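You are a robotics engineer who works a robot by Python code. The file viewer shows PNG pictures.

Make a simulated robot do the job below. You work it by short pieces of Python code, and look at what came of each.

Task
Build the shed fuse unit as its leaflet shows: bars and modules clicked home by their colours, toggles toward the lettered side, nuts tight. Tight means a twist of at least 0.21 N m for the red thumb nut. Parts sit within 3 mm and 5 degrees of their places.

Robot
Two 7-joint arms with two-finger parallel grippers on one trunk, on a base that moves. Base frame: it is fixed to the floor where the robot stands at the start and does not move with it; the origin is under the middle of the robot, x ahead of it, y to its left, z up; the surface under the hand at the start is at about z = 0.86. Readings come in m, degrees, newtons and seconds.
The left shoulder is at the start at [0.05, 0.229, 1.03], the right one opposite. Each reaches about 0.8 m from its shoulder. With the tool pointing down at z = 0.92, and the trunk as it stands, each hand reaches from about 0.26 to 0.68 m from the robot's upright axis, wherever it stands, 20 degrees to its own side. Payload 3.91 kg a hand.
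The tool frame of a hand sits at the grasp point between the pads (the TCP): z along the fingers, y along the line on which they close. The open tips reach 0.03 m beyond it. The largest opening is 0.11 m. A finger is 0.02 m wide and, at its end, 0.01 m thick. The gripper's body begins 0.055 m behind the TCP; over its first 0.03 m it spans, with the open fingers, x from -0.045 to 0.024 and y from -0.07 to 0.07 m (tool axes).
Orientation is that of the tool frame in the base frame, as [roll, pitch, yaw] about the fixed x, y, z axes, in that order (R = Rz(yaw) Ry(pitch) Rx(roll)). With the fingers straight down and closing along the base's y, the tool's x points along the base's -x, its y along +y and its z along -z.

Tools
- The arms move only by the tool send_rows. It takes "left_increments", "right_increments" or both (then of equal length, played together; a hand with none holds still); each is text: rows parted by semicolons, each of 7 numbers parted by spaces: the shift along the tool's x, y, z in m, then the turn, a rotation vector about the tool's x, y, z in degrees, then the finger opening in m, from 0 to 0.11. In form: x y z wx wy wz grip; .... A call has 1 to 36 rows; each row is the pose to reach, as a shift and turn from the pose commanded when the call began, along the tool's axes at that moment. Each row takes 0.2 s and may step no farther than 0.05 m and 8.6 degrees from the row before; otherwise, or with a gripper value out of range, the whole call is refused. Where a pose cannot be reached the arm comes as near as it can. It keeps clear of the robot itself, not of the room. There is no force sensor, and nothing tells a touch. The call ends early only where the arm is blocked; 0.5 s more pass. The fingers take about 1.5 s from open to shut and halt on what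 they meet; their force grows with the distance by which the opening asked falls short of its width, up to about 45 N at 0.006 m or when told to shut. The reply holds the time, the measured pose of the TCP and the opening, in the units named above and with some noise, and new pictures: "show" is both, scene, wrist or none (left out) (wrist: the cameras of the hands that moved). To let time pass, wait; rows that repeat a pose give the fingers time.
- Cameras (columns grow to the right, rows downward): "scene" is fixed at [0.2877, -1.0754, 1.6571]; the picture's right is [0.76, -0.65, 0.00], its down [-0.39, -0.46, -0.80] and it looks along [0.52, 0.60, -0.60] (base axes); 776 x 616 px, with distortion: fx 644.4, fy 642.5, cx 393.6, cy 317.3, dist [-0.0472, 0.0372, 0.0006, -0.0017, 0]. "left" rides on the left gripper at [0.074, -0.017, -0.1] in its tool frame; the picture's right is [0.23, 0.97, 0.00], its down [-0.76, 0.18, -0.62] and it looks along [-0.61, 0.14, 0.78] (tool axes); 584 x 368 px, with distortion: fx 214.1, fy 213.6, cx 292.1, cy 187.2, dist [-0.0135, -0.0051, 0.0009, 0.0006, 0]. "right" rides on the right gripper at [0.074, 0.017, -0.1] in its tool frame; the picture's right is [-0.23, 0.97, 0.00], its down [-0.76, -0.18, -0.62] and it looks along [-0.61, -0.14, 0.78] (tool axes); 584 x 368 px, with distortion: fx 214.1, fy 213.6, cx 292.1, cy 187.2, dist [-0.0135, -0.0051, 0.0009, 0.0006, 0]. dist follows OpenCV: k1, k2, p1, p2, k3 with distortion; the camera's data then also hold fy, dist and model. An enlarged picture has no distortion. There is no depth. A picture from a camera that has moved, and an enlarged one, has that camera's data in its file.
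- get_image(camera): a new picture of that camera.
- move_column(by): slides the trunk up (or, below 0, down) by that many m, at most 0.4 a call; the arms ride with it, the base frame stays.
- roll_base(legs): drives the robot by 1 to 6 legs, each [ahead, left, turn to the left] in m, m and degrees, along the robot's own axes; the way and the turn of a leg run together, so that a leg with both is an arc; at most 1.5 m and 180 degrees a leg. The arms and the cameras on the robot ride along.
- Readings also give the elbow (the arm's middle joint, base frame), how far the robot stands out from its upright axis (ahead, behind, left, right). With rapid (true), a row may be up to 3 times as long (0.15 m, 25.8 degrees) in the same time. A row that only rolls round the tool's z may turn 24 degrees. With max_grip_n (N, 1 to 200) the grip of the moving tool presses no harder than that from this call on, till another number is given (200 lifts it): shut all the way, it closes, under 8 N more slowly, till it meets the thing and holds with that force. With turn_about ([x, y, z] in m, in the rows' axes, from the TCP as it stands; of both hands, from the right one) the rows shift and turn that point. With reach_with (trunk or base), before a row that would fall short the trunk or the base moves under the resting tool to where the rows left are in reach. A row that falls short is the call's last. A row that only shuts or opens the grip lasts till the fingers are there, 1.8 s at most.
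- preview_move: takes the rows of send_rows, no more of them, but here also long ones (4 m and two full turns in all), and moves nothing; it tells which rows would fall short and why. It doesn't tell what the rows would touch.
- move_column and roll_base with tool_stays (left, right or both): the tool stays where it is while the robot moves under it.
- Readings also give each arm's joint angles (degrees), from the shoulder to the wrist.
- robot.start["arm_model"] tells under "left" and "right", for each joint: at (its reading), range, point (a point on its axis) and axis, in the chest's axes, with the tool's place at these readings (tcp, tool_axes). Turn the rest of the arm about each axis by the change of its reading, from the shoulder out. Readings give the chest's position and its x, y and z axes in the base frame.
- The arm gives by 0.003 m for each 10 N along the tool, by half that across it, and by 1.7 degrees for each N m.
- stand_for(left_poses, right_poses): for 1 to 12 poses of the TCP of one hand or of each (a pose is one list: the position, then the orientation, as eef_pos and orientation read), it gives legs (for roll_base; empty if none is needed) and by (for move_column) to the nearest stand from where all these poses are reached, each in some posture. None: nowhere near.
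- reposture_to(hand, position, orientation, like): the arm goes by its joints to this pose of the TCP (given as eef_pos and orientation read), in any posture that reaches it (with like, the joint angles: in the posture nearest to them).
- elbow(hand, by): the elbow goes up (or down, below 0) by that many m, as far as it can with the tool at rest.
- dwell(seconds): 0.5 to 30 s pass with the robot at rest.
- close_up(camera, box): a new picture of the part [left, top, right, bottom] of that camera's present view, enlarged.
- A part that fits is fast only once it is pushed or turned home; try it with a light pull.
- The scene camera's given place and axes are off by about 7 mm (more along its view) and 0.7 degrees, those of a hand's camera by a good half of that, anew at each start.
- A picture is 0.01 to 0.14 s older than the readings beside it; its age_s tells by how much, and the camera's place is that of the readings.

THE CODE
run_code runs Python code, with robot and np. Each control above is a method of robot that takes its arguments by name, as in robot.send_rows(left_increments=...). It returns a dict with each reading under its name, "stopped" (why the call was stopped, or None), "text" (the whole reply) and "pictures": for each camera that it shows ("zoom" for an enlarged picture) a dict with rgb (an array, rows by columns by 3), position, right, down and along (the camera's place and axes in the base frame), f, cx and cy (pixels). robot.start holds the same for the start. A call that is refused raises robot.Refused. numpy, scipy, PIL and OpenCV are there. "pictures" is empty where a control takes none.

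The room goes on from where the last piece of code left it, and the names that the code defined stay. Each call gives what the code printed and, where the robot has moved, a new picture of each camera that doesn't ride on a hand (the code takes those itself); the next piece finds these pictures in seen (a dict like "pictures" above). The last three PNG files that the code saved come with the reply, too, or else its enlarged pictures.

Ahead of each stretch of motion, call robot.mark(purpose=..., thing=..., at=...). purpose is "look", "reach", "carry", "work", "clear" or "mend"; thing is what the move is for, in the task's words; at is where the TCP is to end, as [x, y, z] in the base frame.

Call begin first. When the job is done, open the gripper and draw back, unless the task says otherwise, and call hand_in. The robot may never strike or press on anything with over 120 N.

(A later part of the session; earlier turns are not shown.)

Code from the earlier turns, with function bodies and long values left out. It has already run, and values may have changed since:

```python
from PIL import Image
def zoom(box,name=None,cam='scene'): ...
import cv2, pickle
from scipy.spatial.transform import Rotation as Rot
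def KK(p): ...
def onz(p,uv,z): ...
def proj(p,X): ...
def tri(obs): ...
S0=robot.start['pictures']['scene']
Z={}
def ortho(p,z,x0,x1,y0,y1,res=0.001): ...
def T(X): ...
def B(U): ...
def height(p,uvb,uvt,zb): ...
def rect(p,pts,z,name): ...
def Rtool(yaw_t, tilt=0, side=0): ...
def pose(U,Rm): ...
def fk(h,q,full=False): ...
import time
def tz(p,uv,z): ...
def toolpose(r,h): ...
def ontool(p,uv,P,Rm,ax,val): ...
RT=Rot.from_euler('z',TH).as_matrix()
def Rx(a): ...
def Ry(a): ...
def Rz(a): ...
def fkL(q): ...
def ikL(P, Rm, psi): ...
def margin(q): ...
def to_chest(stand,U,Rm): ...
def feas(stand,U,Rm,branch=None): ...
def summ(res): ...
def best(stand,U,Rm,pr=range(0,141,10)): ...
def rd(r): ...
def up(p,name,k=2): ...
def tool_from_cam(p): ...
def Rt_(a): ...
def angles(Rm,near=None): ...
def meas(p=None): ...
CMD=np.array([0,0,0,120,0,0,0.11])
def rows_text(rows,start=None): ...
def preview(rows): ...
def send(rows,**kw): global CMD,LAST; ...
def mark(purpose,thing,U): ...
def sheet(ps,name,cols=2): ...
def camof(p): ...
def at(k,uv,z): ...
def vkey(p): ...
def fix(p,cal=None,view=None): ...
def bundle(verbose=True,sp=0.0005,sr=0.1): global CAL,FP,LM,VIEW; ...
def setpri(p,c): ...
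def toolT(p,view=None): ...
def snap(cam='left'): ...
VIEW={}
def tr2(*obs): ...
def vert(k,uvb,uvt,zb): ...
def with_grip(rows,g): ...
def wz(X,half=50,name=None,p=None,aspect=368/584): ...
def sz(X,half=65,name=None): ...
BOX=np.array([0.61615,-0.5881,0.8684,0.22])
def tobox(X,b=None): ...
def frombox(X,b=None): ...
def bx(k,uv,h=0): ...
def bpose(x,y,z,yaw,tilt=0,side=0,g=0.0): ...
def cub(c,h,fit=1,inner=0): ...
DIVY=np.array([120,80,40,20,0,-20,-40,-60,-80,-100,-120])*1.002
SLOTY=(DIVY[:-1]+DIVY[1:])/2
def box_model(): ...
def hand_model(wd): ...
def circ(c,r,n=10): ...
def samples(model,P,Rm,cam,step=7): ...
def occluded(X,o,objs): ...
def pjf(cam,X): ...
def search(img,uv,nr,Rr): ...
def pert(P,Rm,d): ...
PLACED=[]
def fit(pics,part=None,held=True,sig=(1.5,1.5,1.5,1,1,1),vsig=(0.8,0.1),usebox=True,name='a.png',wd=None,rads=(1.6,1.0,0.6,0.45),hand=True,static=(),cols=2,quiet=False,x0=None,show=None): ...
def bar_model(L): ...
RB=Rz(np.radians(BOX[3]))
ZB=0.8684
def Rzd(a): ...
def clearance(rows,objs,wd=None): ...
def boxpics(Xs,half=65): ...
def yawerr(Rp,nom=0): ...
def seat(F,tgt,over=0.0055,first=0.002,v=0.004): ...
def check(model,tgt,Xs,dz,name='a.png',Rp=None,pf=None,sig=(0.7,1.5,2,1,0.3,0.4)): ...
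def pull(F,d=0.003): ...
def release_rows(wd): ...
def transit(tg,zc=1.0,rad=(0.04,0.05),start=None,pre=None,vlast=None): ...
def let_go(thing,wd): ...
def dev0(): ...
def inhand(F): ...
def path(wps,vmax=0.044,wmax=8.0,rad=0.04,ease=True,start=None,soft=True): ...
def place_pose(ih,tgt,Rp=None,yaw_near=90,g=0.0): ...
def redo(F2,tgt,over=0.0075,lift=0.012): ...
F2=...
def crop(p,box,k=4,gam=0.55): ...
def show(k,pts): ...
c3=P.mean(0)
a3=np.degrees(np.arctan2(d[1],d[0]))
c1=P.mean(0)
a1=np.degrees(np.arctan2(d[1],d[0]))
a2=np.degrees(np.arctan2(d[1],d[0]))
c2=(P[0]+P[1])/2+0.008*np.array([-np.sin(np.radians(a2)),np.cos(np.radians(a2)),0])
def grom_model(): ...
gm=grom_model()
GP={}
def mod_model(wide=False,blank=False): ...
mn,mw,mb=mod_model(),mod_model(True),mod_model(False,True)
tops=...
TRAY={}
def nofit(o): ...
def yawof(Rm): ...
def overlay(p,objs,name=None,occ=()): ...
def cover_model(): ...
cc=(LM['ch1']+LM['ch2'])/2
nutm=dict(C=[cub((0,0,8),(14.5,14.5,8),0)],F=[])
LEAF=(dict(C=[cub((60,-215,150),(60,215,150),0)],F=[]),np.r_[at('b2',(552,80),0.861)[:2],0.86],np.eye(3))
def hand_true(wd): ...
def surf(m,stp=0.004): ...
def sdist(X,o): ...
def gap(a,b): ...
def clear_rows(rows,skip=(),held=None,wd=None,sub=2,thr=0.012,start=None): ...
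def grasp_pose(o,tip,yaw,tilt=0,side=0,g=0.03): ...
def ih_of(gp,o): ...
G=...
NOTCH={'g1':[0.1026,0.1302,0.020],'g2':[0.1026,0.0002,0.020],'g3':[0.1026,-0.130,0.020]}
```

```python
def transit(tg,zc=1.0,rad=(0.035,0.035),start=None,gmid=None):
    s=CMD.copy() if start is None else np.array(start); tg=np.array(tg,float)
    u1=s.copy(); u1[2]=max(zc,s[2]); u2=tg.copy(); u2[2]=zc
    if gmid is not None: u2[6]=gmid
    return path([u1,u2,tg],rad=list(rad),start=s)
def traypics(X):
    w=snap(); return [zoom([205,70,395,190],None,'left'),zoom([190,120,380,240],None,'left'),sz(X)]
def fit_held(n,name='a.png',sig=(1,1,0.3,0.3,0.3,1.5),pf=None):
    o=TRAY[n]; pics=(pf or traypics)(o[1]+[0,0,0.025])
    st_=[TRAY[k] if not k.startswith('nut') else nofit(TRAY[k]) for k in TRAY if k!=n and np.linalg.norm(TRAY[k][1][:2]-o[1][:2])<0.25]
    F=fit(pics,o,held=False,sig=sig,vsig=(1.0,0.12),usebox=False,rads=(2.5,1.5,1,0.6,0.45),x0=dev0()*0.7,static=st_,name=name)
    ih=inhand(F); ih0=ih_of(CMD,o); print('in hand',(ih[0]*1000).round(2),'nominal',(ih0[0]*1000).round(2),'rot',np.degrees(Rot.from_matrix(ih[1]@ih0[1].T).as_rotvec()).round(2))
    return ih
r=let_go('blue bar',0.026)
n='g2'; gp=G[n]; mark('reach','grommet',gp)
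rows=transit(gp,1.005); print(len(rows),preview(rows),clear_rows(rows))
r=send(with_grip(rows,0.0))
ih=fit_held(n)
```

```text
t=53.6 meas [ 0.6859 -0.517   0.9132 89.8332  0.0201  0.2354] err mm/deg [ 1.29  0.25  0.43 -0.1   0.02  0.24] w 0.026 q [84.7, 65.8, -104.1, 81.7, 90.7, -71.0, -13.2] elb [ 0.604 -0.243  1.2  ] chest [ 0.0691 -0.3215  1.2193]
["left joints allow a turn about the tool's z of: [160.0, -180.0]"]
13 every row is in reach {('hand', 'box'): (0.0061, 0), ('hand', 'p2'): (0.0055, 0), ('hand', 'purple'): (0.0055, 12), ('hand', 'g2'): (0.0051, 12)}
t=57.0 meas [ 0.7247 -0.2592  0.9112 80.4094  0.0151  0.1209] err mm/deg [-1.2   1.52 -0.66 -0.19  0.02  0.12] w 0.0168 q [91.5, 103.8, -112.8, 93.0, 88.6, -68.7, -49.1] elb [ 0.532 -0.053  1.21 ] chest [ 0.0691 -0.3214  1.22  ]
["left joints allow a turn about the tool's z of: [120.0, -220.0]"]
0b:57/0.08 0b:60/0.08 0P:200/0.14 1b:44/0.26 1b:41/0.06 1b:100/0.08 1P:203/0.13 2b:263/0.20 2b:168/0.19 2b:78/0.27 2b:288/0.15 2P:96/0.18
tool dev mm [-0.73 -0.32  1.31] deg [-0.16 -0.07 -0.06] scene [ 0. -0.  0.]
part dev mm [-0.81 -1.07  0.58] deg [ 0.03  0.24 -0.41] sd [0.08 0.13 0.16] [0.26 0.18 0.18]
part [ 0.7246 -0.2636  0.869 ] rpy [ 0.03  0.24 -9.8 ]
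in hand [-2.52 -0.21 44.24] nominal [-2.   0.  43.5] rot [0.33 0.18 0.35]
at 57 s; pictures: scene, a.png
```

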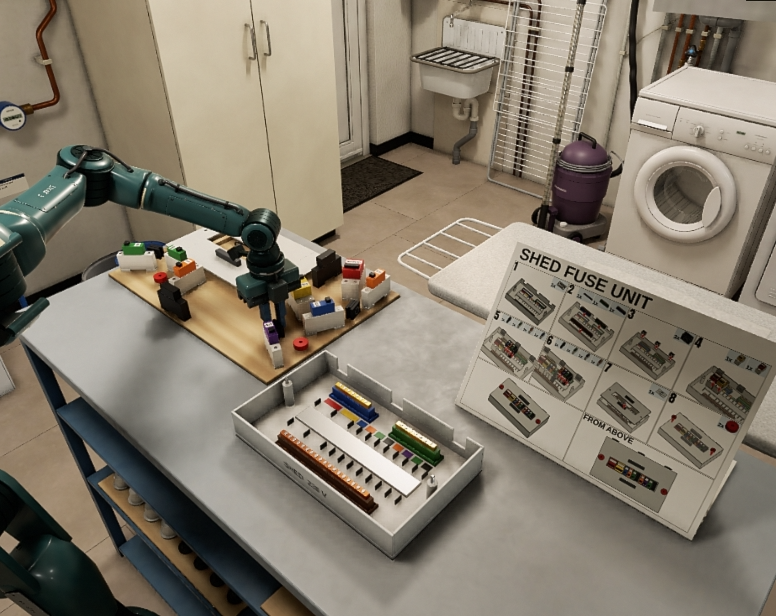

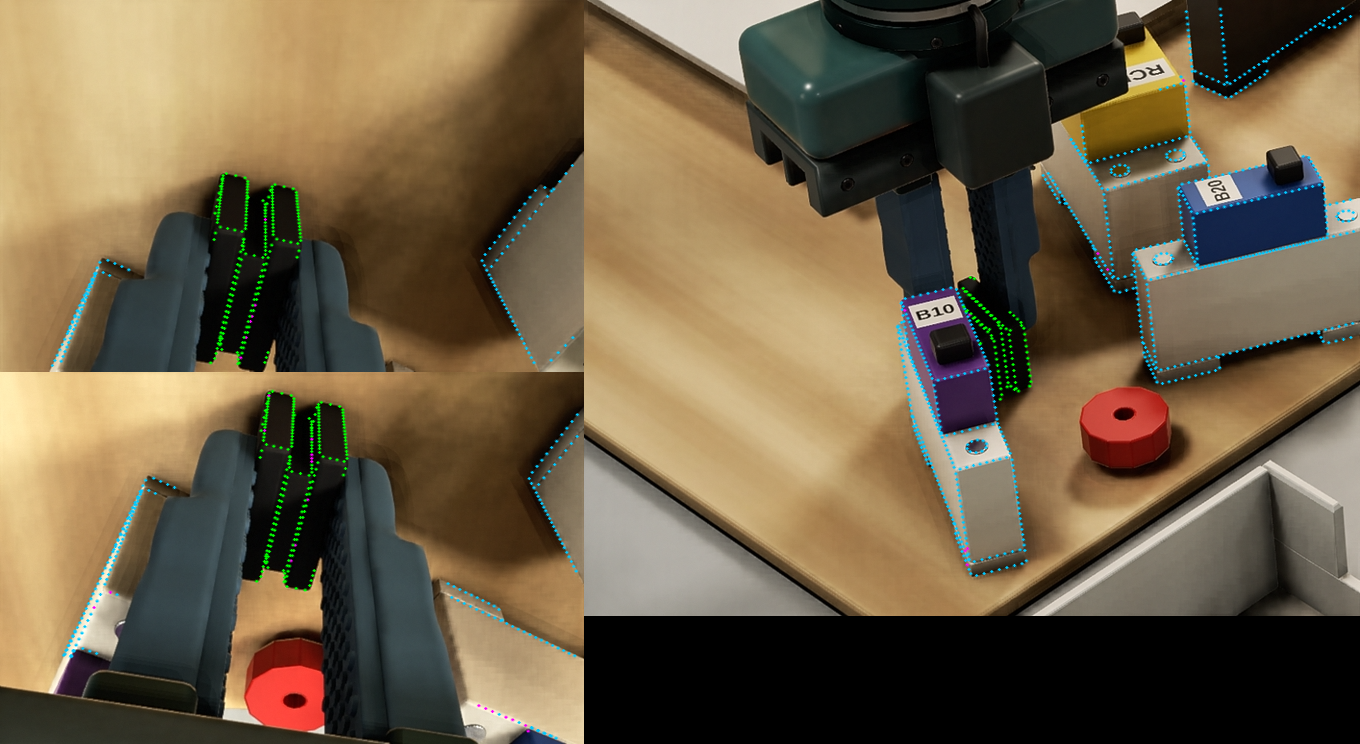

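```python
def box_model():
    C=[];F=[]
    for y in DIVY:
        for s in (-1,1): C.append(cub((s*31.05,y,4.6),(6.9,0.75,4.6)))
    C.append(cub((0,0,2.8),(17.2,125.3,2.8),0))
    for (x,y,hl) in [(68,70,49.4),(68,-70.2,49.4),(-68,0,104.3)]:
        for s in (-1,1):
            C.append(cub((x+s*9.7,y,2.8),(1.8,hl,2.8),0)); C.append(cub((x,y+s*(hl-1.8),2.8),(11.5,1.8,2.8),0))
    C.append(cub((-102.8,0,20),(1.7,174.5,27.6),0))
    for s in (-1,1):
        C.append(cub((0,s*173,20),(104.5,1.6,27.6),0)); C.append(cub((0,s*158.1,23.8),(7.5,7.5,23.8),0)); C.append(cub((0,s*158.1,54.8),(2.5,2.5,7),0))
        C.append(cub((102.6,s*65.05,20),(1.6,52.2,27.6),0)); C.append(cub((102.6,s*158.75,20),(1.6,15.75,27.6),0))
    C.append(cub((102.6,0,6.2),(1.6,174.5,13.8),0))
    for i,y in enumerate(SLOTY):
        hw=17.85 if i<2 else 7.9
        F.append(np.array([[42,y-hw,0.2],[53.8,y-hw,0.2],[53.8,y+hw,0.2],[42,y+hw,0.2]])/1000)
    return dict(C=C,F=F)
def part_at(ih): 
    Rm=RT.T@Rt_(CMD[3:6]); return CMD[:3]+Rm@ih[0],Rm@ih[1]
def grompics(Xs):
    w=snap(); return [zoom([205,70,395,190],None,'left'),zoom([110,50,330,189],None,'left'),zoom([130,110,370,236],None,'left'),sz(Xs)]
def hover_fit(model,ih,Xs,pf,name='a.png',sig=(0.5,0.5,0.5,0.5,0.4,0.4),show=None):
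    time.sleep(0.6); pics=pf(Xs); global PICS; PICS=pics
    return fit(pics,(model,)+part_at(ih),sig=sig,vsig=(1.5,0.15),rads=(2.5,1.5,1,0.6,0.45),x0=dev0()*0.7+[0,-0.0005,0],name=name,show=show)
DEV=np.array([0.0,-0.0008,0.0])
n='g2'; o=TRAY.pop(n); tgt=NOTCH[n]; Rp=RB
tg=place_pose(ih,tgt,Rp); tg[4:6]=G[n][4:6]; Rm=RT.T@Rt_(tg[3:6]); tg[:3]=frombox(tgt)-Rm@ih[0]-DEV
hv=tg.copy(); hv[2]+=0.032
mark('carry','grommet',tg)
rows=transit(hv,1.01); print(len(rows),preview(rows),clear_rows(rows,held=(gm,ih),wd=0.017))
r=send(rows); Xs=frombox(tgt)+[-0.015,0,0.02]
F=hover_fit(gm,ih,Xs,grompics)
```

```text
14 every row is in reach {('hand', 'purple'): (0.0087, 0), ('part', 'purple'): (0.0084, 0), ('part', 'box'): (0.0044, 13)}
t=60.3 meas [ 0.7181 -0.5834  0.9653 90.4164  0.0149  0.1635] err mm/deg [-0.85  0.74  0.69 -0.14  0.01  0.16] w 0.0168 q [87.6, 53.2, -99.5, 62.1, 94.2, -79.3, -20.0] elb [ 0.597 -0.313  1.208] chest [ 0.0687 -0.322   1.2192]
["left joints allow a turn about the tool's z of: [150.0, -190.0]"]
0b:177/0.12 0P:201/0.18 1b:306/0.09 1P:171/0.22 2b:232/0.09 2P:166/0.21 3b:358/0.10 3P:104/0.19
tool dev mm [-0.26 -1.28 -0.1 ] deg [-0.04 -0.14 -0.05] scene [ 0.1  -0.17 -0.07]
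part dev mm [-0.04 -0.02  0.16] deg [0.05 0.52 0.31] sd [0.08 0.12 0.2 ] [0.31 0.19 0.16]
part in box mm [102.4   -0.33  52.06] rpy [0.18 0.71 0.27]
at 60 s; pictures: scene, a.png
```

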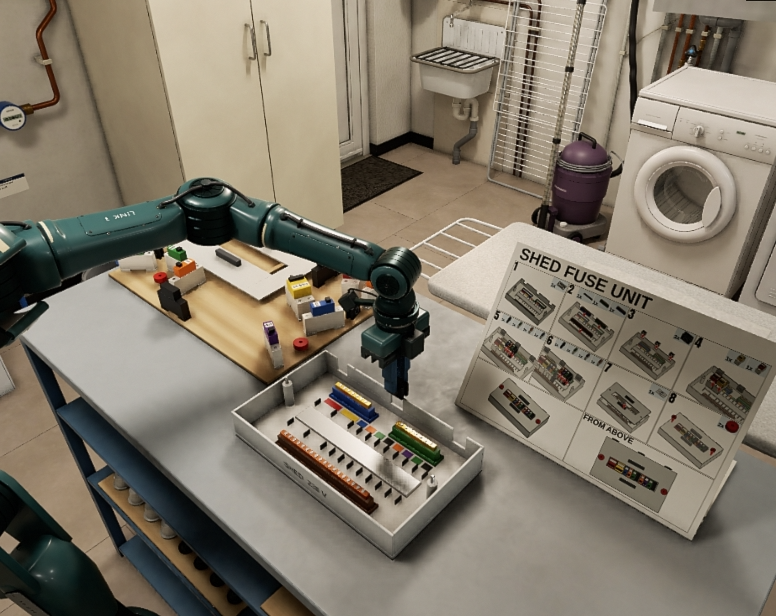

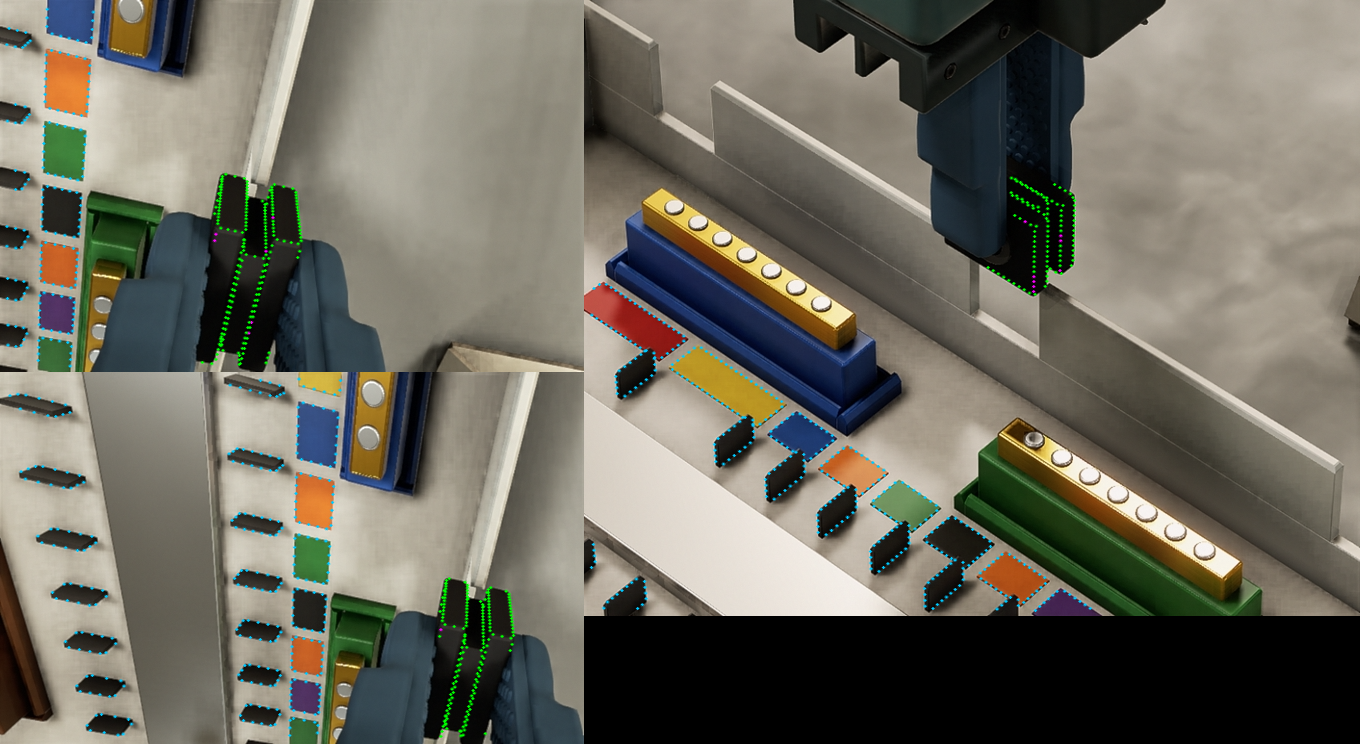

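```python
def enter(F,tgt,dz,gain=0.8,first=0.002,v=0.005):
    e=tobox(F[0])-np.array(tgt); a=CMD.copy(); a[:2]-=gain*(RB@e)[:2]; a[3]-=0.7*yawerr(F[1]); a[2]-=first
    b=a.copy(); b[2]=CMD[2]-dz
    return send(path([a,b],vmax=v,rad=0.001))
def press(F,tgt,over=0.007,v=0.007):
    e=tobox(F[0])-np.array(tgt); b=CMD.copy(); b[2]=F[2][2]-e[2]-over
    return send(path([b],vmax=v))
def held_check(model,ih,Xs,pf,name='a.png',dz=None):
    pics=pf(Xs); x0=dev0()*0.8+[0,-0.0005,0]
    if dz is not None: x0[2]=dz
    return fit(pics,(model,)+part_at(ih),sig=(0.5,0.5,0.7,0.5,0.5,0.5),vsig=(2,0.2),rads=(2.5,1.5,1,0.6,0.45),x0=x0,name=name)
mark('work','grommet',tg)
ih=inhand(F)
r=enter(F,tgt,0.0115); F0=held_check(gm,ih,Xs,grompics,None)
if F0[2][2]-CMD[2]<0.002:
    r=press(F0,tgt); F1=held_check(gm,ih,Xs,grompics,'b.png')
    if tobox(F1[0])[2]<tgt[2]+0.0015:
        r=pull(F1); F2=held_check(gm,ih,Xs,grompics)
```

```text
t=61.6 meas [ 0.7189 -0.5829  0.9532 90.4399 -0.0413  0.1692] err mm/deg [-0.19  0.82  0.06  0.07 -0.04  0.17] w 0.0168 q [86.3, 53.0, -99.4, 61.7, 94.0, -78.1, -20.2] elb [ 0.6   -0.316  1.204] chest [ 0.0686 -0.3219  1.2192]
["left joints allow a turn about the tool's z of: [150.0, -190.0]"]
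0b:155/0.12 0P:197/0.16 1b:299/0.09 1P:166/0.21 2b:221/0.08 2P:159/0.22 3b:358/0.10 3P:100/0.16
tool dev mm [-0.44 -0.79  0.25] deg [-0.13 -0.16  0.15] scene [ 0.1  -0.17 -0.06]
part dev mm [-0.14 -0.01 -0.05] deg [ 0.06  0.44 -0.07] sd [0.08 0.13 0.21] [0.31 0.21 0.17]
part in box mm [102.25   0.51  40.87] rpy [0.15 1.14 0.2 ]
t=63.1 meas [ 0.7194 -0.5834  0.9324 90.4388 -0.1017  0.1639] err mm/deg [ 0.27  0.35  6.86  0.07 -0.1   0.16] w 0.0168 q [85.2, 51.8, -101.9, 59.8, 95.5, -74.9, -21.0] elb [ 0.598 -0.321  1.198] chest [ 0.0666 -0.3212  1.219 ]
["left joints allow a turn about the tool's z of: [150.0, -190.0]"]
0b:132/0.14 0P:164/0.17 1b:272/0.10 1P:137/0.19 2b:192/0.11 2P:133/0.20 3b:358/0.10 3P:76/0.16
tool dev mm [-0.51 -0.78  7.1 ] deg [-0.27 -0.18  0.24] scene [ 0.1  -0.17 -0.04]
part dev mm [-0.25  0.04  0.09] deg [ 0.01  0.8  -0.3 ] sd [0.09 0.14 0.23] [0.33 0.22 0.18]
part in box mm [102.09   0.46  20.25] rpy [-0.03  1.48  0.07]
t=64.1 meas [ 0.7186 -0.5833  0.9346 90.3645 -0.1326  0.2615] err mm/deg [-0.48  0.44 -1.03 -0.   -0.13  0.26] w 0.0168 q [85.5, 52.3, -101.6, 60.6, 95.3, -75.4, -20.8] elb [ 0.596 -0.318  1.198] chest [ 0.0692 -0.3216  1.2203]
["left joints allow a turn about the tool's z of: [150.0, -190.0]"]
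0b:130/0.13 0P:171/0.16 1b:271/0.10 1P:140/0.20 2b:196/0.10 2P:135/0.20 3b:358/0.10 3P:77/0.18
tool dev mm [-0.49 -0.69 -0.5 ] deg [-0.27 -0.13  0.16] scene [ 0.1  -0.17 -0.05]
part dev mm [-0.22 -0.01 -0.05] deg [ 0.07  0.7  -0.24] sd [0.09 0.14 0.23] [0.32 0.23 0.17]
part in box mm [102.11   0.5   22.62] rpy [0.02 1.42 0.04]
at 64 s; pictures: scene, b.png, a.png
```

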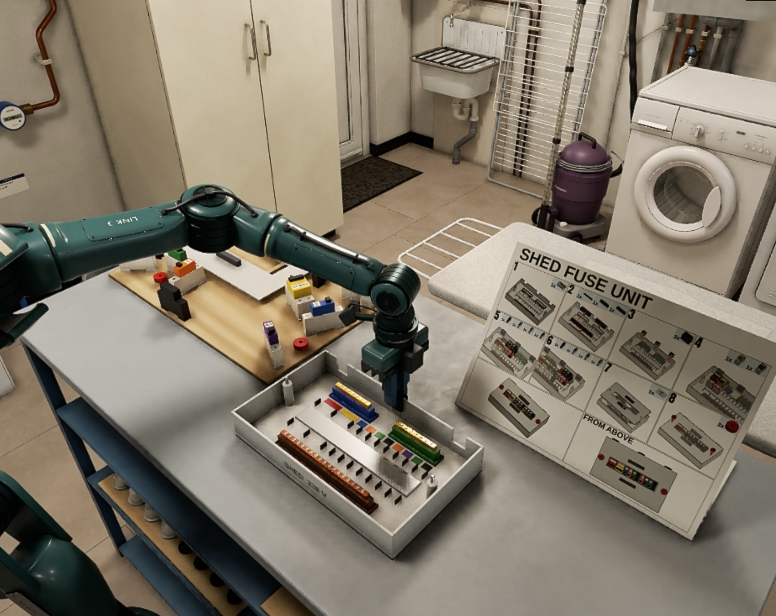

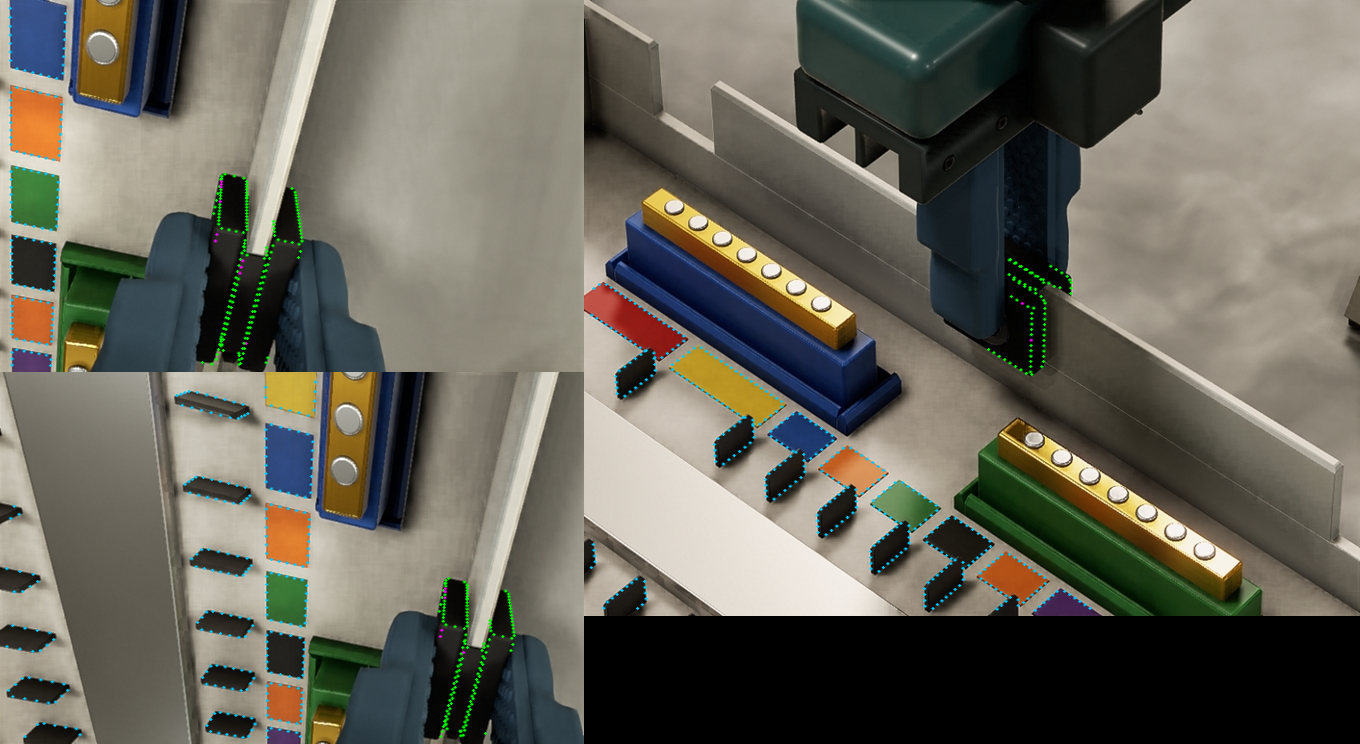

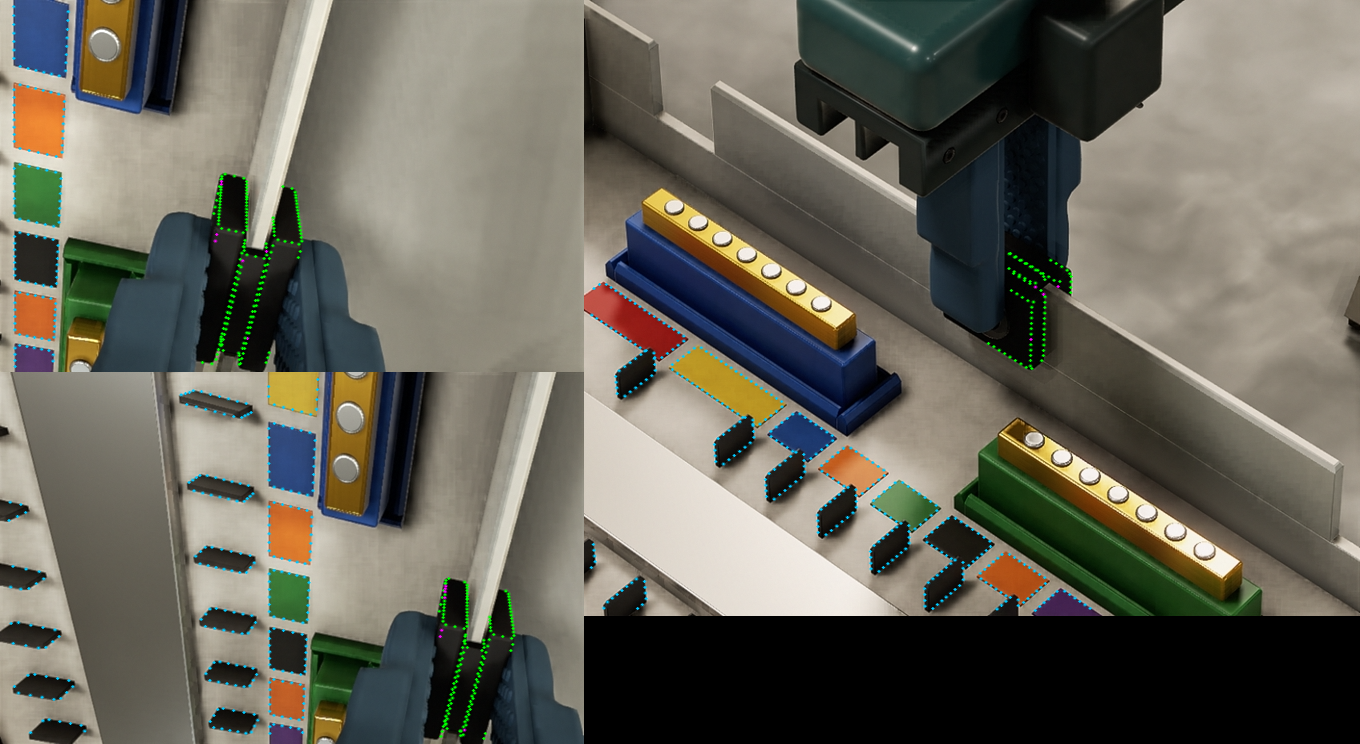

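```python
mark('mend','grommet',tg)
e=tobox(F2[0])-np.array(tgt); a=CMD.copy(); a[2]+=0.030-e[2]; a[1]-=0.0003; b=a.copy(); b[2]=CMD[2]-e[2]+0.012
r=send(np.vstack([path([a],vmax=0.012),path([b],vmax=0.007,start=a)])); F0=held_check(gm,ih,Xs,grompics,None)
if F0[2][2]-CMD[2]<0.002:
    r=press(F0,tgt,0.009); F1=held_check(gm,ih,Xs,grompics,None)
    mark('work','grommet',tg)
    r=pull(F1,0.0025); F2=held_check(gm,ih,Xs,grompics)
```

```text
t=66.3 meas [ 0.7183 -0.5835  0.9446 90.4193 -0.1093  0.1383] err mm/deg [-0.83  0.58 -0.41  0.05 -0.11  0.14] w 0.0168 q [86.0, 52.7, -100.5, 61.2, 94.6, -76.9, -20.4] elb [ 0.598 -0.315  1.199] chest [ 0.0693 -0.3213  1.2204]
["left joints allow a turn about the tool's z of: [150.0, -190.0]"]
0b:136/0.13 0P:184/0.17 1b:286/0.10 1P:152/0.21 2b:207/0.11 2P:148/0.19 3b:358/0.10 3P:93/0.19
tool dev mm [-0.45 -0.44  0.17] deg [-0.15 -0.19  0.16] scene [ 0.1  -0.17 -0.06]
part dev mm [-0.12  0.01  0.02] deg [ 0.08  0.45 -0.17] sd [0.09 0.13 0.22] [0.32 0.23 0.18]
part in box mm [102.29   0.56  32.73] rpy [0.15 1.11 0.12]
t=67.5 meas [ 0.719  -0.5835  0.9319 90.4783 -0.0253  0.2804] err mm/deg [-0.12  0.53  8.4   0.11 -0.03  0.28] w 0.0168 q [84.1, 51.7, -100.0, 59.3, 94.6, -75.6, -21.3] elb [ 0.598 -0.322  1.194] chest [ 0.0661 -0.3199  1.2199]
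["left joints allow a turn about the tool's z of: [150.0, -190.0]"]
0b:132/0.14 0P:167/0.17 1b:272/0.10 1P:137/0.21 2b:191/0.10 2P:134/0.19 3b:358/0.11 3P:76/0.16
tool dev mm [-0.43 -0.53  9.18] deg [-0.23 -0.11  0.25] scene [ 0.1  -0.17 -0.05]
part dev mm [-0.23  0.04  0.06] deg [ 0.06  0.75 -0.19] sd [0.09 0.14 0.22] [0.33 0.22 0.18]
part in box mm [102.15   0.44  20.23] rpy [0.05 1.49 0.18]
t=68.7 meas [ 0.719  -0.5822  0.9348 90.4407 -0.0844  0.1028] err mm/deg [-0.07  1.86 -0.36  0.07 -0.08  0.1 ] w 0.0168 q [84.5, 52.3, -99.8, 60.5, 94.2, -76.0, -20.7] elb [ 0.593 -0.319  1.197] chest [ 0.0694 -0.321   1.2198]
["left joints allow a turn about the tool's z of: [150.0, -190.0]"]
0b:130/0.13 0P:175/0.20 1b:272/0.10 1P:143/0.19 2b:195/0.12 2P:138/0.21 3b:358/0.10 3P:76/0.20
tool dev mm [-0.13 -0.44 -0.7 ] deg [-0.23 -0.17  0.17] scene [ 0.1  -0.17 -0.05]
part dev mm [-0.25  0.06  0.1 ] deg [ 0.07  0.63 -0.04] sd [0.09 0.14 0.23] [0.32 0.22 0.17]
part in box mm [102.47   0.54  22.06] rpy [0.07 1.31 0.26]
at 69 s; pictures: scene, a.png
```

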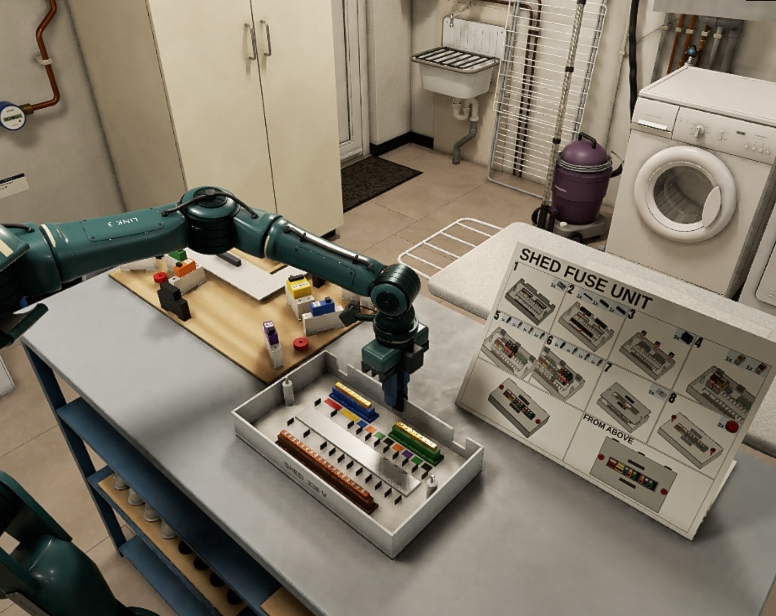

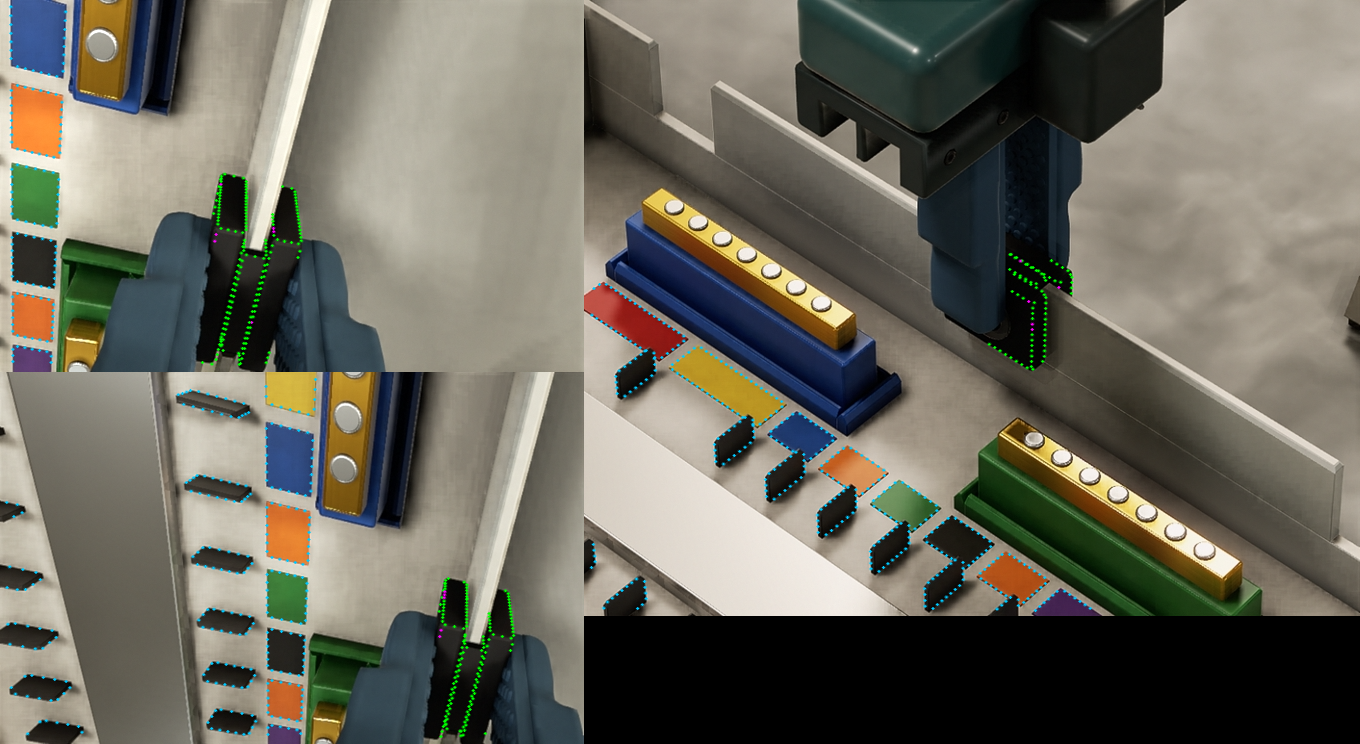

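```python
a=CMD.copy(); a[2]-=0.0045
r=send(path([a],vmax=0.008))
r=let_go('grommet',0.028)
PLACED.append((gm,frombox([0.1026,0.0003,0.020]),RB))
n='g3'; gp=G[n]; mark('reach','grommet',gp)
rows=transit(gp,1.01); print(len(rows),preview(rows),clear_rows(rows)); print(rows[:,:6].round(3))
```

```text
t=69.3 meas [ 0.7189 -0.5833  0.932  90.5223 -0.045   0.0935] err mm/deg [-0.21  0.77  1.39  0.15 -0.04  0.09] w 0.0168 q [84.2, 52.1, -99.7, 60.1, 94.2, -75.8, -20.8] elb [ 0.597 -0.321  1.195] chest [ 0.0689 -0.3207  1.2199]
["left joints allow a turn about the tool's z of: [150.0, -190.0]"]
t=70.0 meas [ 0.7191 -0.5834  0.9299 90.509   0.0361  0.2267] err mm/deg [ 0.01  0.64 -0.75  0.14  0.04  0.23] w 0.0277 q [84.0, 52.1, -99.8, 60.1, 94.1, -75.6, -20.8] elb [ 0.595 -0.318  1.196] chest [ 0.0692 -0.3209  1.2198]
["left joints allow a turn about the tool's z of: [150.0, -190.0]"]
20 every row is in reach {('hand', 'p3'): (0.0052, 0), ('hand', 'g3'): (0.0056, 19), ('hand', 'blue'): (0.0103, 19)}
[[  0.719  -0.584   0.948  90.369   0.      0.   ]
 [  0.719  -0.584   0.983  90.583  -0.044   0.   ]
 [  0.729  -0.567   1.008  97.524  -1.464   0.   ]
 [  0.739  -0.549   1.01  105.336  -3.062   0.   ]
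 [  0.75   -0.531   1.01  113.148  -4.66    0.   ]
 [  0.76   -0.512   1.01  120.96   -6.259   0.   ]
 [  0.771  -0.494   1.01  128.772  -7.857   0.   ]
 [  0.781  -0.476   1.01  136.584  -9.455   0.   ]
 [  0.792  -0.457   1.01  144.397 -11.054   0.   ]
 [  0.802  -0.439   1.01  152.209 -12.652   0.   ]
 [  0.813  -0.421   1.01  160.021 -14.25    0.   ]
 [  0.823  -0.402   1.01  167.833 -15.848   0.   ]
 [  0.834  -0.384   1.01  175.645 -17.447   0.   ]
 [  0.844  -0.366   1.01  183.457 -19.045   0.   ]
 [  0.855  -0.347   1.007 191.269 -20.643   0.   ]
 [  0.864  -0.332   0.98  197.809 -21.981   0.   ]
 [  0.864  -0.332   0.946 197.9   -22.      0.   ]
 [  0.864  -0.332   0.924 197.9   -22.      0.   ]
 [  0.864  -0.332   0.913 197.9   -22.      0.   ]
 [  0.864  -0.332   0.91  197.9   -22.      0.   ]]
at 70 s; pictures: scene
```

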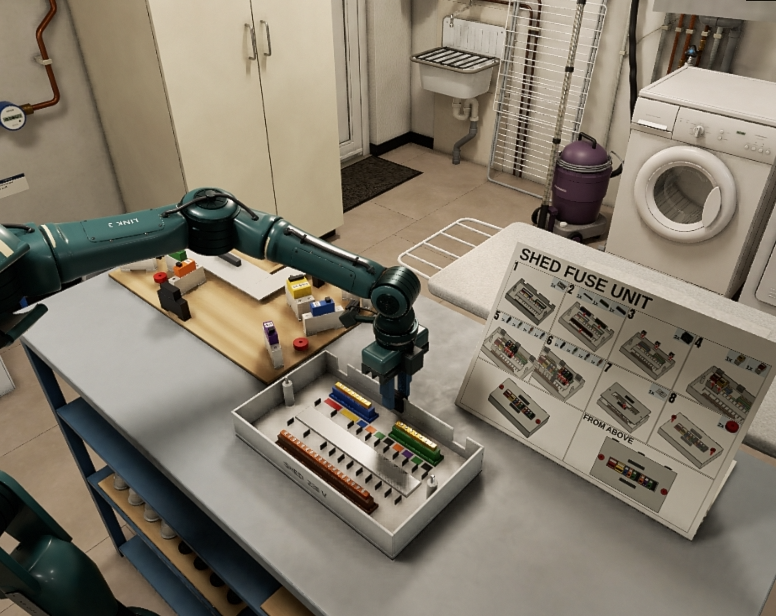

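```python
r=send(with_grip(rows,0.0))
ih=fit_held(n)
sz(frombox([0.1,0,0.03]),65,'b.png');
```

```text
t=74.7 meas [  0.8622  -0.3311   0.91   197.8728 -22.1049   0.0228] err mm/deg [-1.62  0.73  0.27 -0.03 -0.1   0.02] w 0.0166 q [81.3, 80.2, -106.9, 67.2, 75.6, -58.3, 75.3] elb [ 0.59  -0.17   1.207] chest [ 0.0691 -0.3219  1.2208]
["left joints allow a turn about the tool's z of: [240.0, -90.0]"]
0b:181/0.08 0b:2/0.26 0b:2/0.00 0P:151/0.10 1b:125/0.09 1b:2/0.11 1b:26/0.02 1b:27/0.27 1P:145/0.09 2b:272/0.19 2b:127/0.20 2b:200/0.20 2P:86/0.21
tool dev mm [-0.76 -0.92  0.26] deg [0.17 0.08 0.05] scene [-0.  0.  0.]
part dev mm [ 0.65 -0.51  0.3 ] deg [-0.05  0.02 -0.46] sd [0.09 0.26 0.18] [0.27 0.18 0.19]
part [ 0.8718 -0.3299  0.8687] rpy [ -0.05   0.01 -72.54]
in hand [ 6.88 -0.16 41.73] nominal [ 7.38 -0.   41.58] rot [0.35 0.03 0.41]
at 75 s; pictures: scene, a.png, b.png
```

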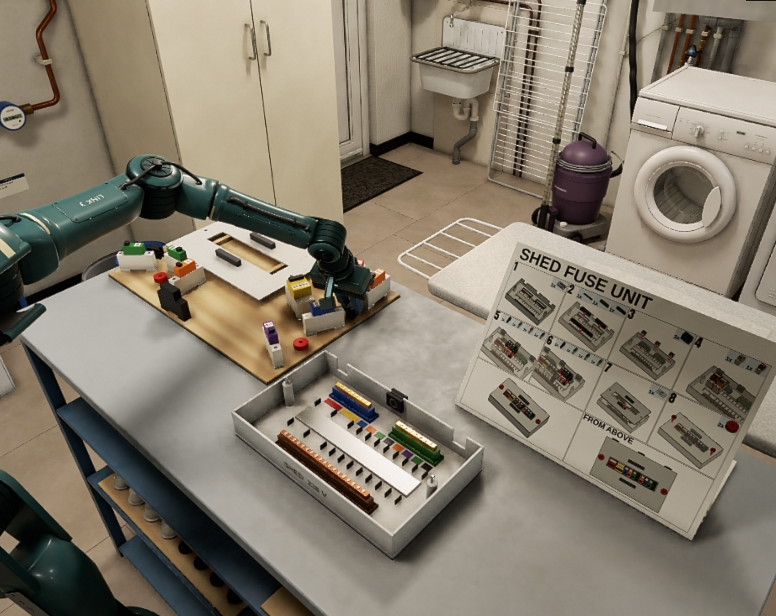

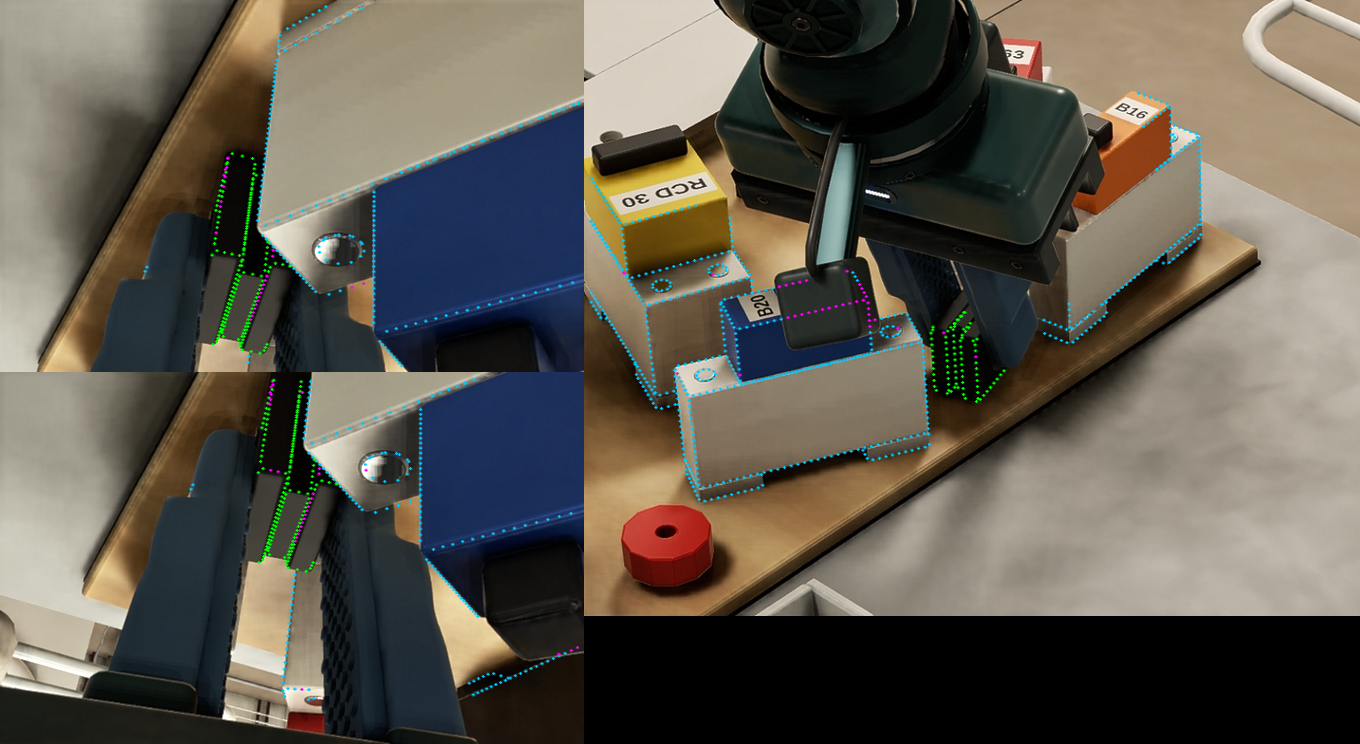

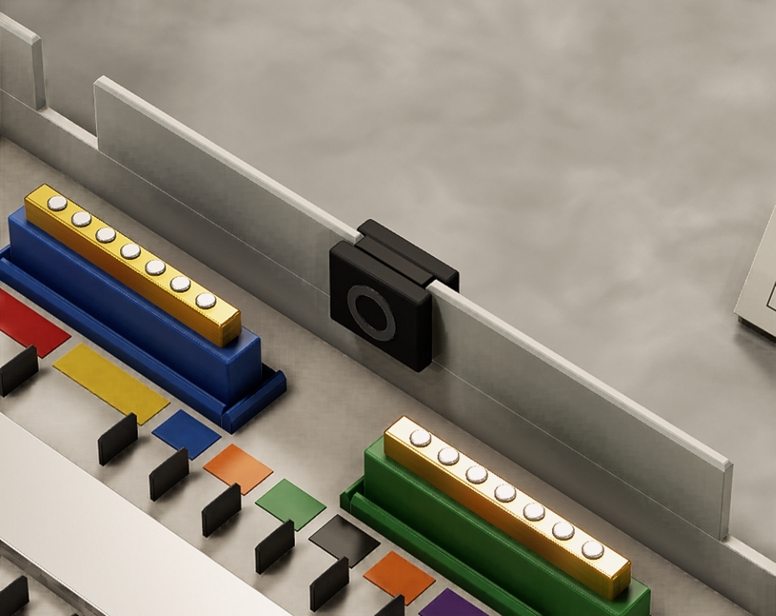

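```python
def carry(n,model,ih,tgt,Rp,thing,hover,yaw=90,zc=1.01,go=True,rad=(0.035,0.035),wd=None):
    TRAY.pop(n,None)
    tg=place_pose(ih,tgt,Rp,yaw); tg[3]=yaw+BOX[3]+0.5*(tg[3]-yaw-BOX[3]); tg[5]=CMD[5]; tg[4]=0.5*(tg[4]+CMD[4]) if abs(tg[4]-CMD[4])<1 else tg[4]
    Rm=RT.T@Rt_(tg[3:6]); tg[:3]=frombox(tgt)-Rm@ih[0]-DEV; tg[6]=CMD[6]
    hv=tg.copy(); hv[2]+=hover
    rows=transit(hv,zc,rad); pv=preview(rows); cl=clear_rows(rows,held=(model,ih),wd=wd or LAST['left_width']); print(tg,len(rows),pv,cl)
    mark('carry',thing,tg)
    if go and 'every row' in pv and min([v[0] for v in cl.values()]+[1])>0.0005: send(rows); return tg,True
    print('NOT SENT'); return tg,rows
DEV=np.array([-0.0002,-0.0007,0.0])
n='g3'; tgt=NOTCH[n]; Rp=RB@Rzd(180)
tg,ok=carry(n,gm,ih,tgt,Rp,'grommet',0.032)
Xs=frombox(tgt)+[-0.015,0,0.02]
if ok is True: F=hover_fit(gm,ih,Xs,grompics)
```

```text
[  0.7195  -0.7077   0.9297  90.43   -22.0142   0.       0.    ] 20 every row is in reach {('part', 'orange2'): (0.0108, 0), ('hand', 'leaf'): (0.0018, 14), ('part', 'box'): (0.0044, 19)}
t=79.0 meas [  0.7179  -0.706    0.9596  90.8142 -21.9126   0.3029] err mm/deg [-1.68  1.7  -2.11  0.38  0.1   0.3 ] w 0.0166 q [81.2, 40.9, -90.5, 45.0, 100.0, -61.1, -27.6] elb [ 0.576 -0.375  1.185] chest [ 0.0689 -0.3209  1.223 ]
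["left joints allow a turn about the tool's z of: [140.0, -200.0]"]
0P:222/0.13 1b:25/0.08 1P:193/0.14 2P:184/0.15 3b:218/0.10 3P:112/0.17
tool dev mm [-0.78 -1.53 -0.54] deg [0.02 0.08 0.01] scene [ 0.13 -0.14 -0.12]
part dev mm [ 0.04 -0.58  0.23] deg [ 0.14 -0.2   0.14] sd [0.07 0.21 0.19] [0.32 0.17 0.17]
part in box mm [ 101.93 -130.23   51.69] rpy [  0.1   -0.45 179.86]
at 79 s; pictures: scene, a.png
```

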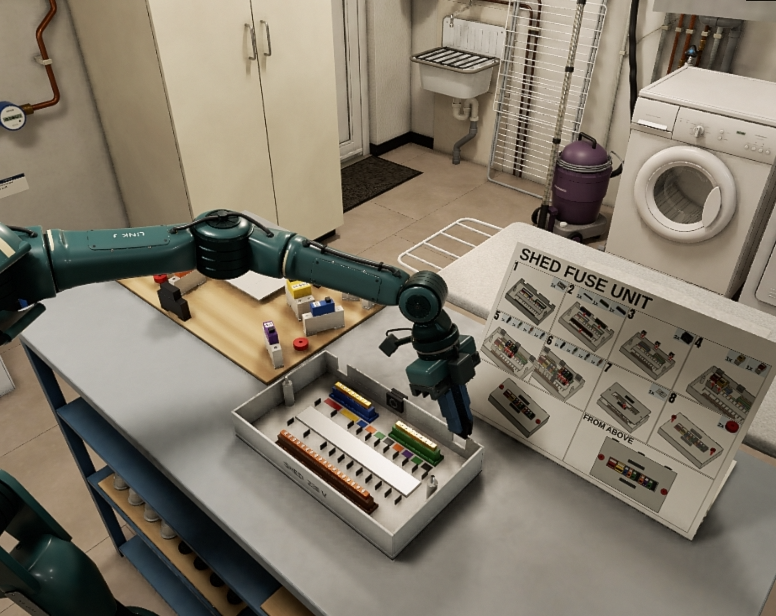

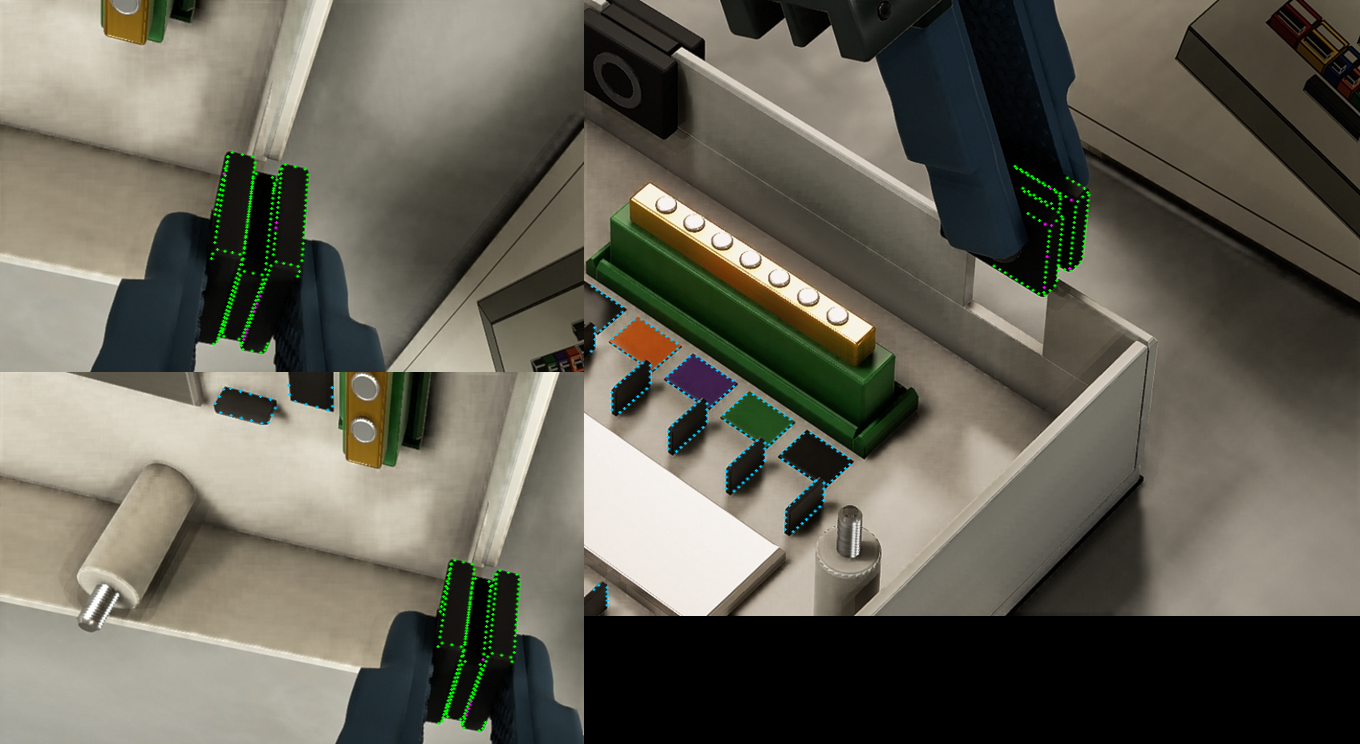

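```python
def enter(F,tgt,dz,first=0.002,v=0.005,relax=0.65):
    e=RB@(tobox(F[0])-np.array(tgt)); dv=F[2]-CMD[:3]; e=e+relax*(DEV-dv); print('corr',(-e[:2]*1000).round(2),round(-0.7*yawerr(F[1]),2))
    a=CMD.copy(); a[:2]-=e[:2]; a[3]-=0.7*yawerr(F[1]); a[2]-=first
    b=a.copy(); b[2]=CMD[2]-dz
    return send(path([a,b],vmax=v,rad=0.001))
def send(rows,**kw):
    global CMD,LAST
    rows=np.atleast_2d(np.array(rows,float))
    for i in range(0,len(rows),36):
        ch=rows[i:i+36]
        r=rd(robot.send_rows(left_increments=rows_text(ch),**kw)); LAST=r
        CMD=ch[-1].copy()
        if r['stopped']:
            print('STOPPED',r['text']); raise RuntimeError('stopped')
    m=meas()
    print('t=%.1f'%r['time'],'err',np.r_[(m[:3]-CMD[:3])*1000,m[3:]-CMD[3:6]].round(1).tolist(),'w',r['left_width'],'q',[int(round(x)) for x in r['left_joint angles']],'chest z',r['chest position'][2])
    extra=[l for l in r['text'].split('\n') if not any(l.startswith(k) for k in ('time','left_','right_','trunk','robot x','stands','chest','left joints allow'))]
    if extra: print(extra)
    return r
mark('work','grommet',tg); ih=inhand(F)
r=enter(F,tgt,0.011); F0=held_check(gm,ih,Xs,grompics,'b.png')
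if F0[2][2]-CMD[2]<0.002:
    r=press(F0,tgt,0.006); F1=held_check(gm,ih,Xs,grompics,'b.png')
    if tobox(F1[0])[2]<tgt[2]+0.0015:
        r=pull(F1,0.0025); F2=held_check(gm,ih,Xs,grompics,None)
```

```text
corr [ 0.3  -0.31] 0.09
t=80.3 err [-0.7, 1.2, -0.5, 0.3, -0.1, 0.3] w 0.0166 q [80, 40, -90, 44, 100, -60, -28] chest z 1.223
0P:220/0.16 1b:34/0.09 1P:188/0.20 2P:179/0.20 3b:218/0.10 3P:101/0.14
tool dev mm [-0.58 -1.57 -0.31] deg [0.03 0.11 0.03] scene [ 0.13 -0.13 -0.13]
part dev mm [ 0.12 -0.22  0.25] deg [ 0.01 -0.43  0.07] sd [0.08 0.22 0.2 ] [0.33 0.2  0.18]
part in box mm [ 102.3  -130.36   41.17] rpy [   0.11   -0.91 -179.95]
t=81.8 err [-0.6, 1.7, 6.7, 0.3, -0.3, 0.3] w 0.0166 q [77, 38, -89, 40, 100, -59, -31] chest z 1.2237
0b:12/0.09 0P:164/0.19 1b:66/0.09 1P:148/0.22 2P:134/0.22 3b:218/0.09 3P:78/0.13
tool dev mm [-0.72 -1.18  6.45] deg [-0.07  0.04  0.15] scene [ 0.12 -0.15 -0.09]
part dev mm [ 0.28 -0.1   0.19] deg [ 0.17 -1.23 -0.42] sd [0.08 0.2  0.18] [0.33 0.19 0.18]
part in box mm [ 102.06 -130.15   20.41] rpy [  0.37  -1.64 179.68]
t=82.8 err [-0.6, 1.2, -1.6, 0.3, 0.1, 0.3] w 0.0166 q [79, 39, -93, 42, 103, -58, -30] chest z 1.2221
0b:12/0.09 0P:166/0.20 1b:73/0.12 1P:145/0.23 2P:136/0.24 3b:218/0.10 3P:79/0.15
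tool dev mm [-0.79 -1.   -2.02] deg [-0.04  0.04  0.1 ] scene [ 0.12 -0.14 -0.12]
part dev mm [0.25 0.03 0.08] deg [ 0.21 -1.23 -0.38] sd [0.08 0.2  0.18] [0.33 0.2  0.19]
part in box mm [ 102.02 -130.08   20.77] rpy [  0.38  -1.64 179.66]
at 83 s; pictures: scene, b.png
```

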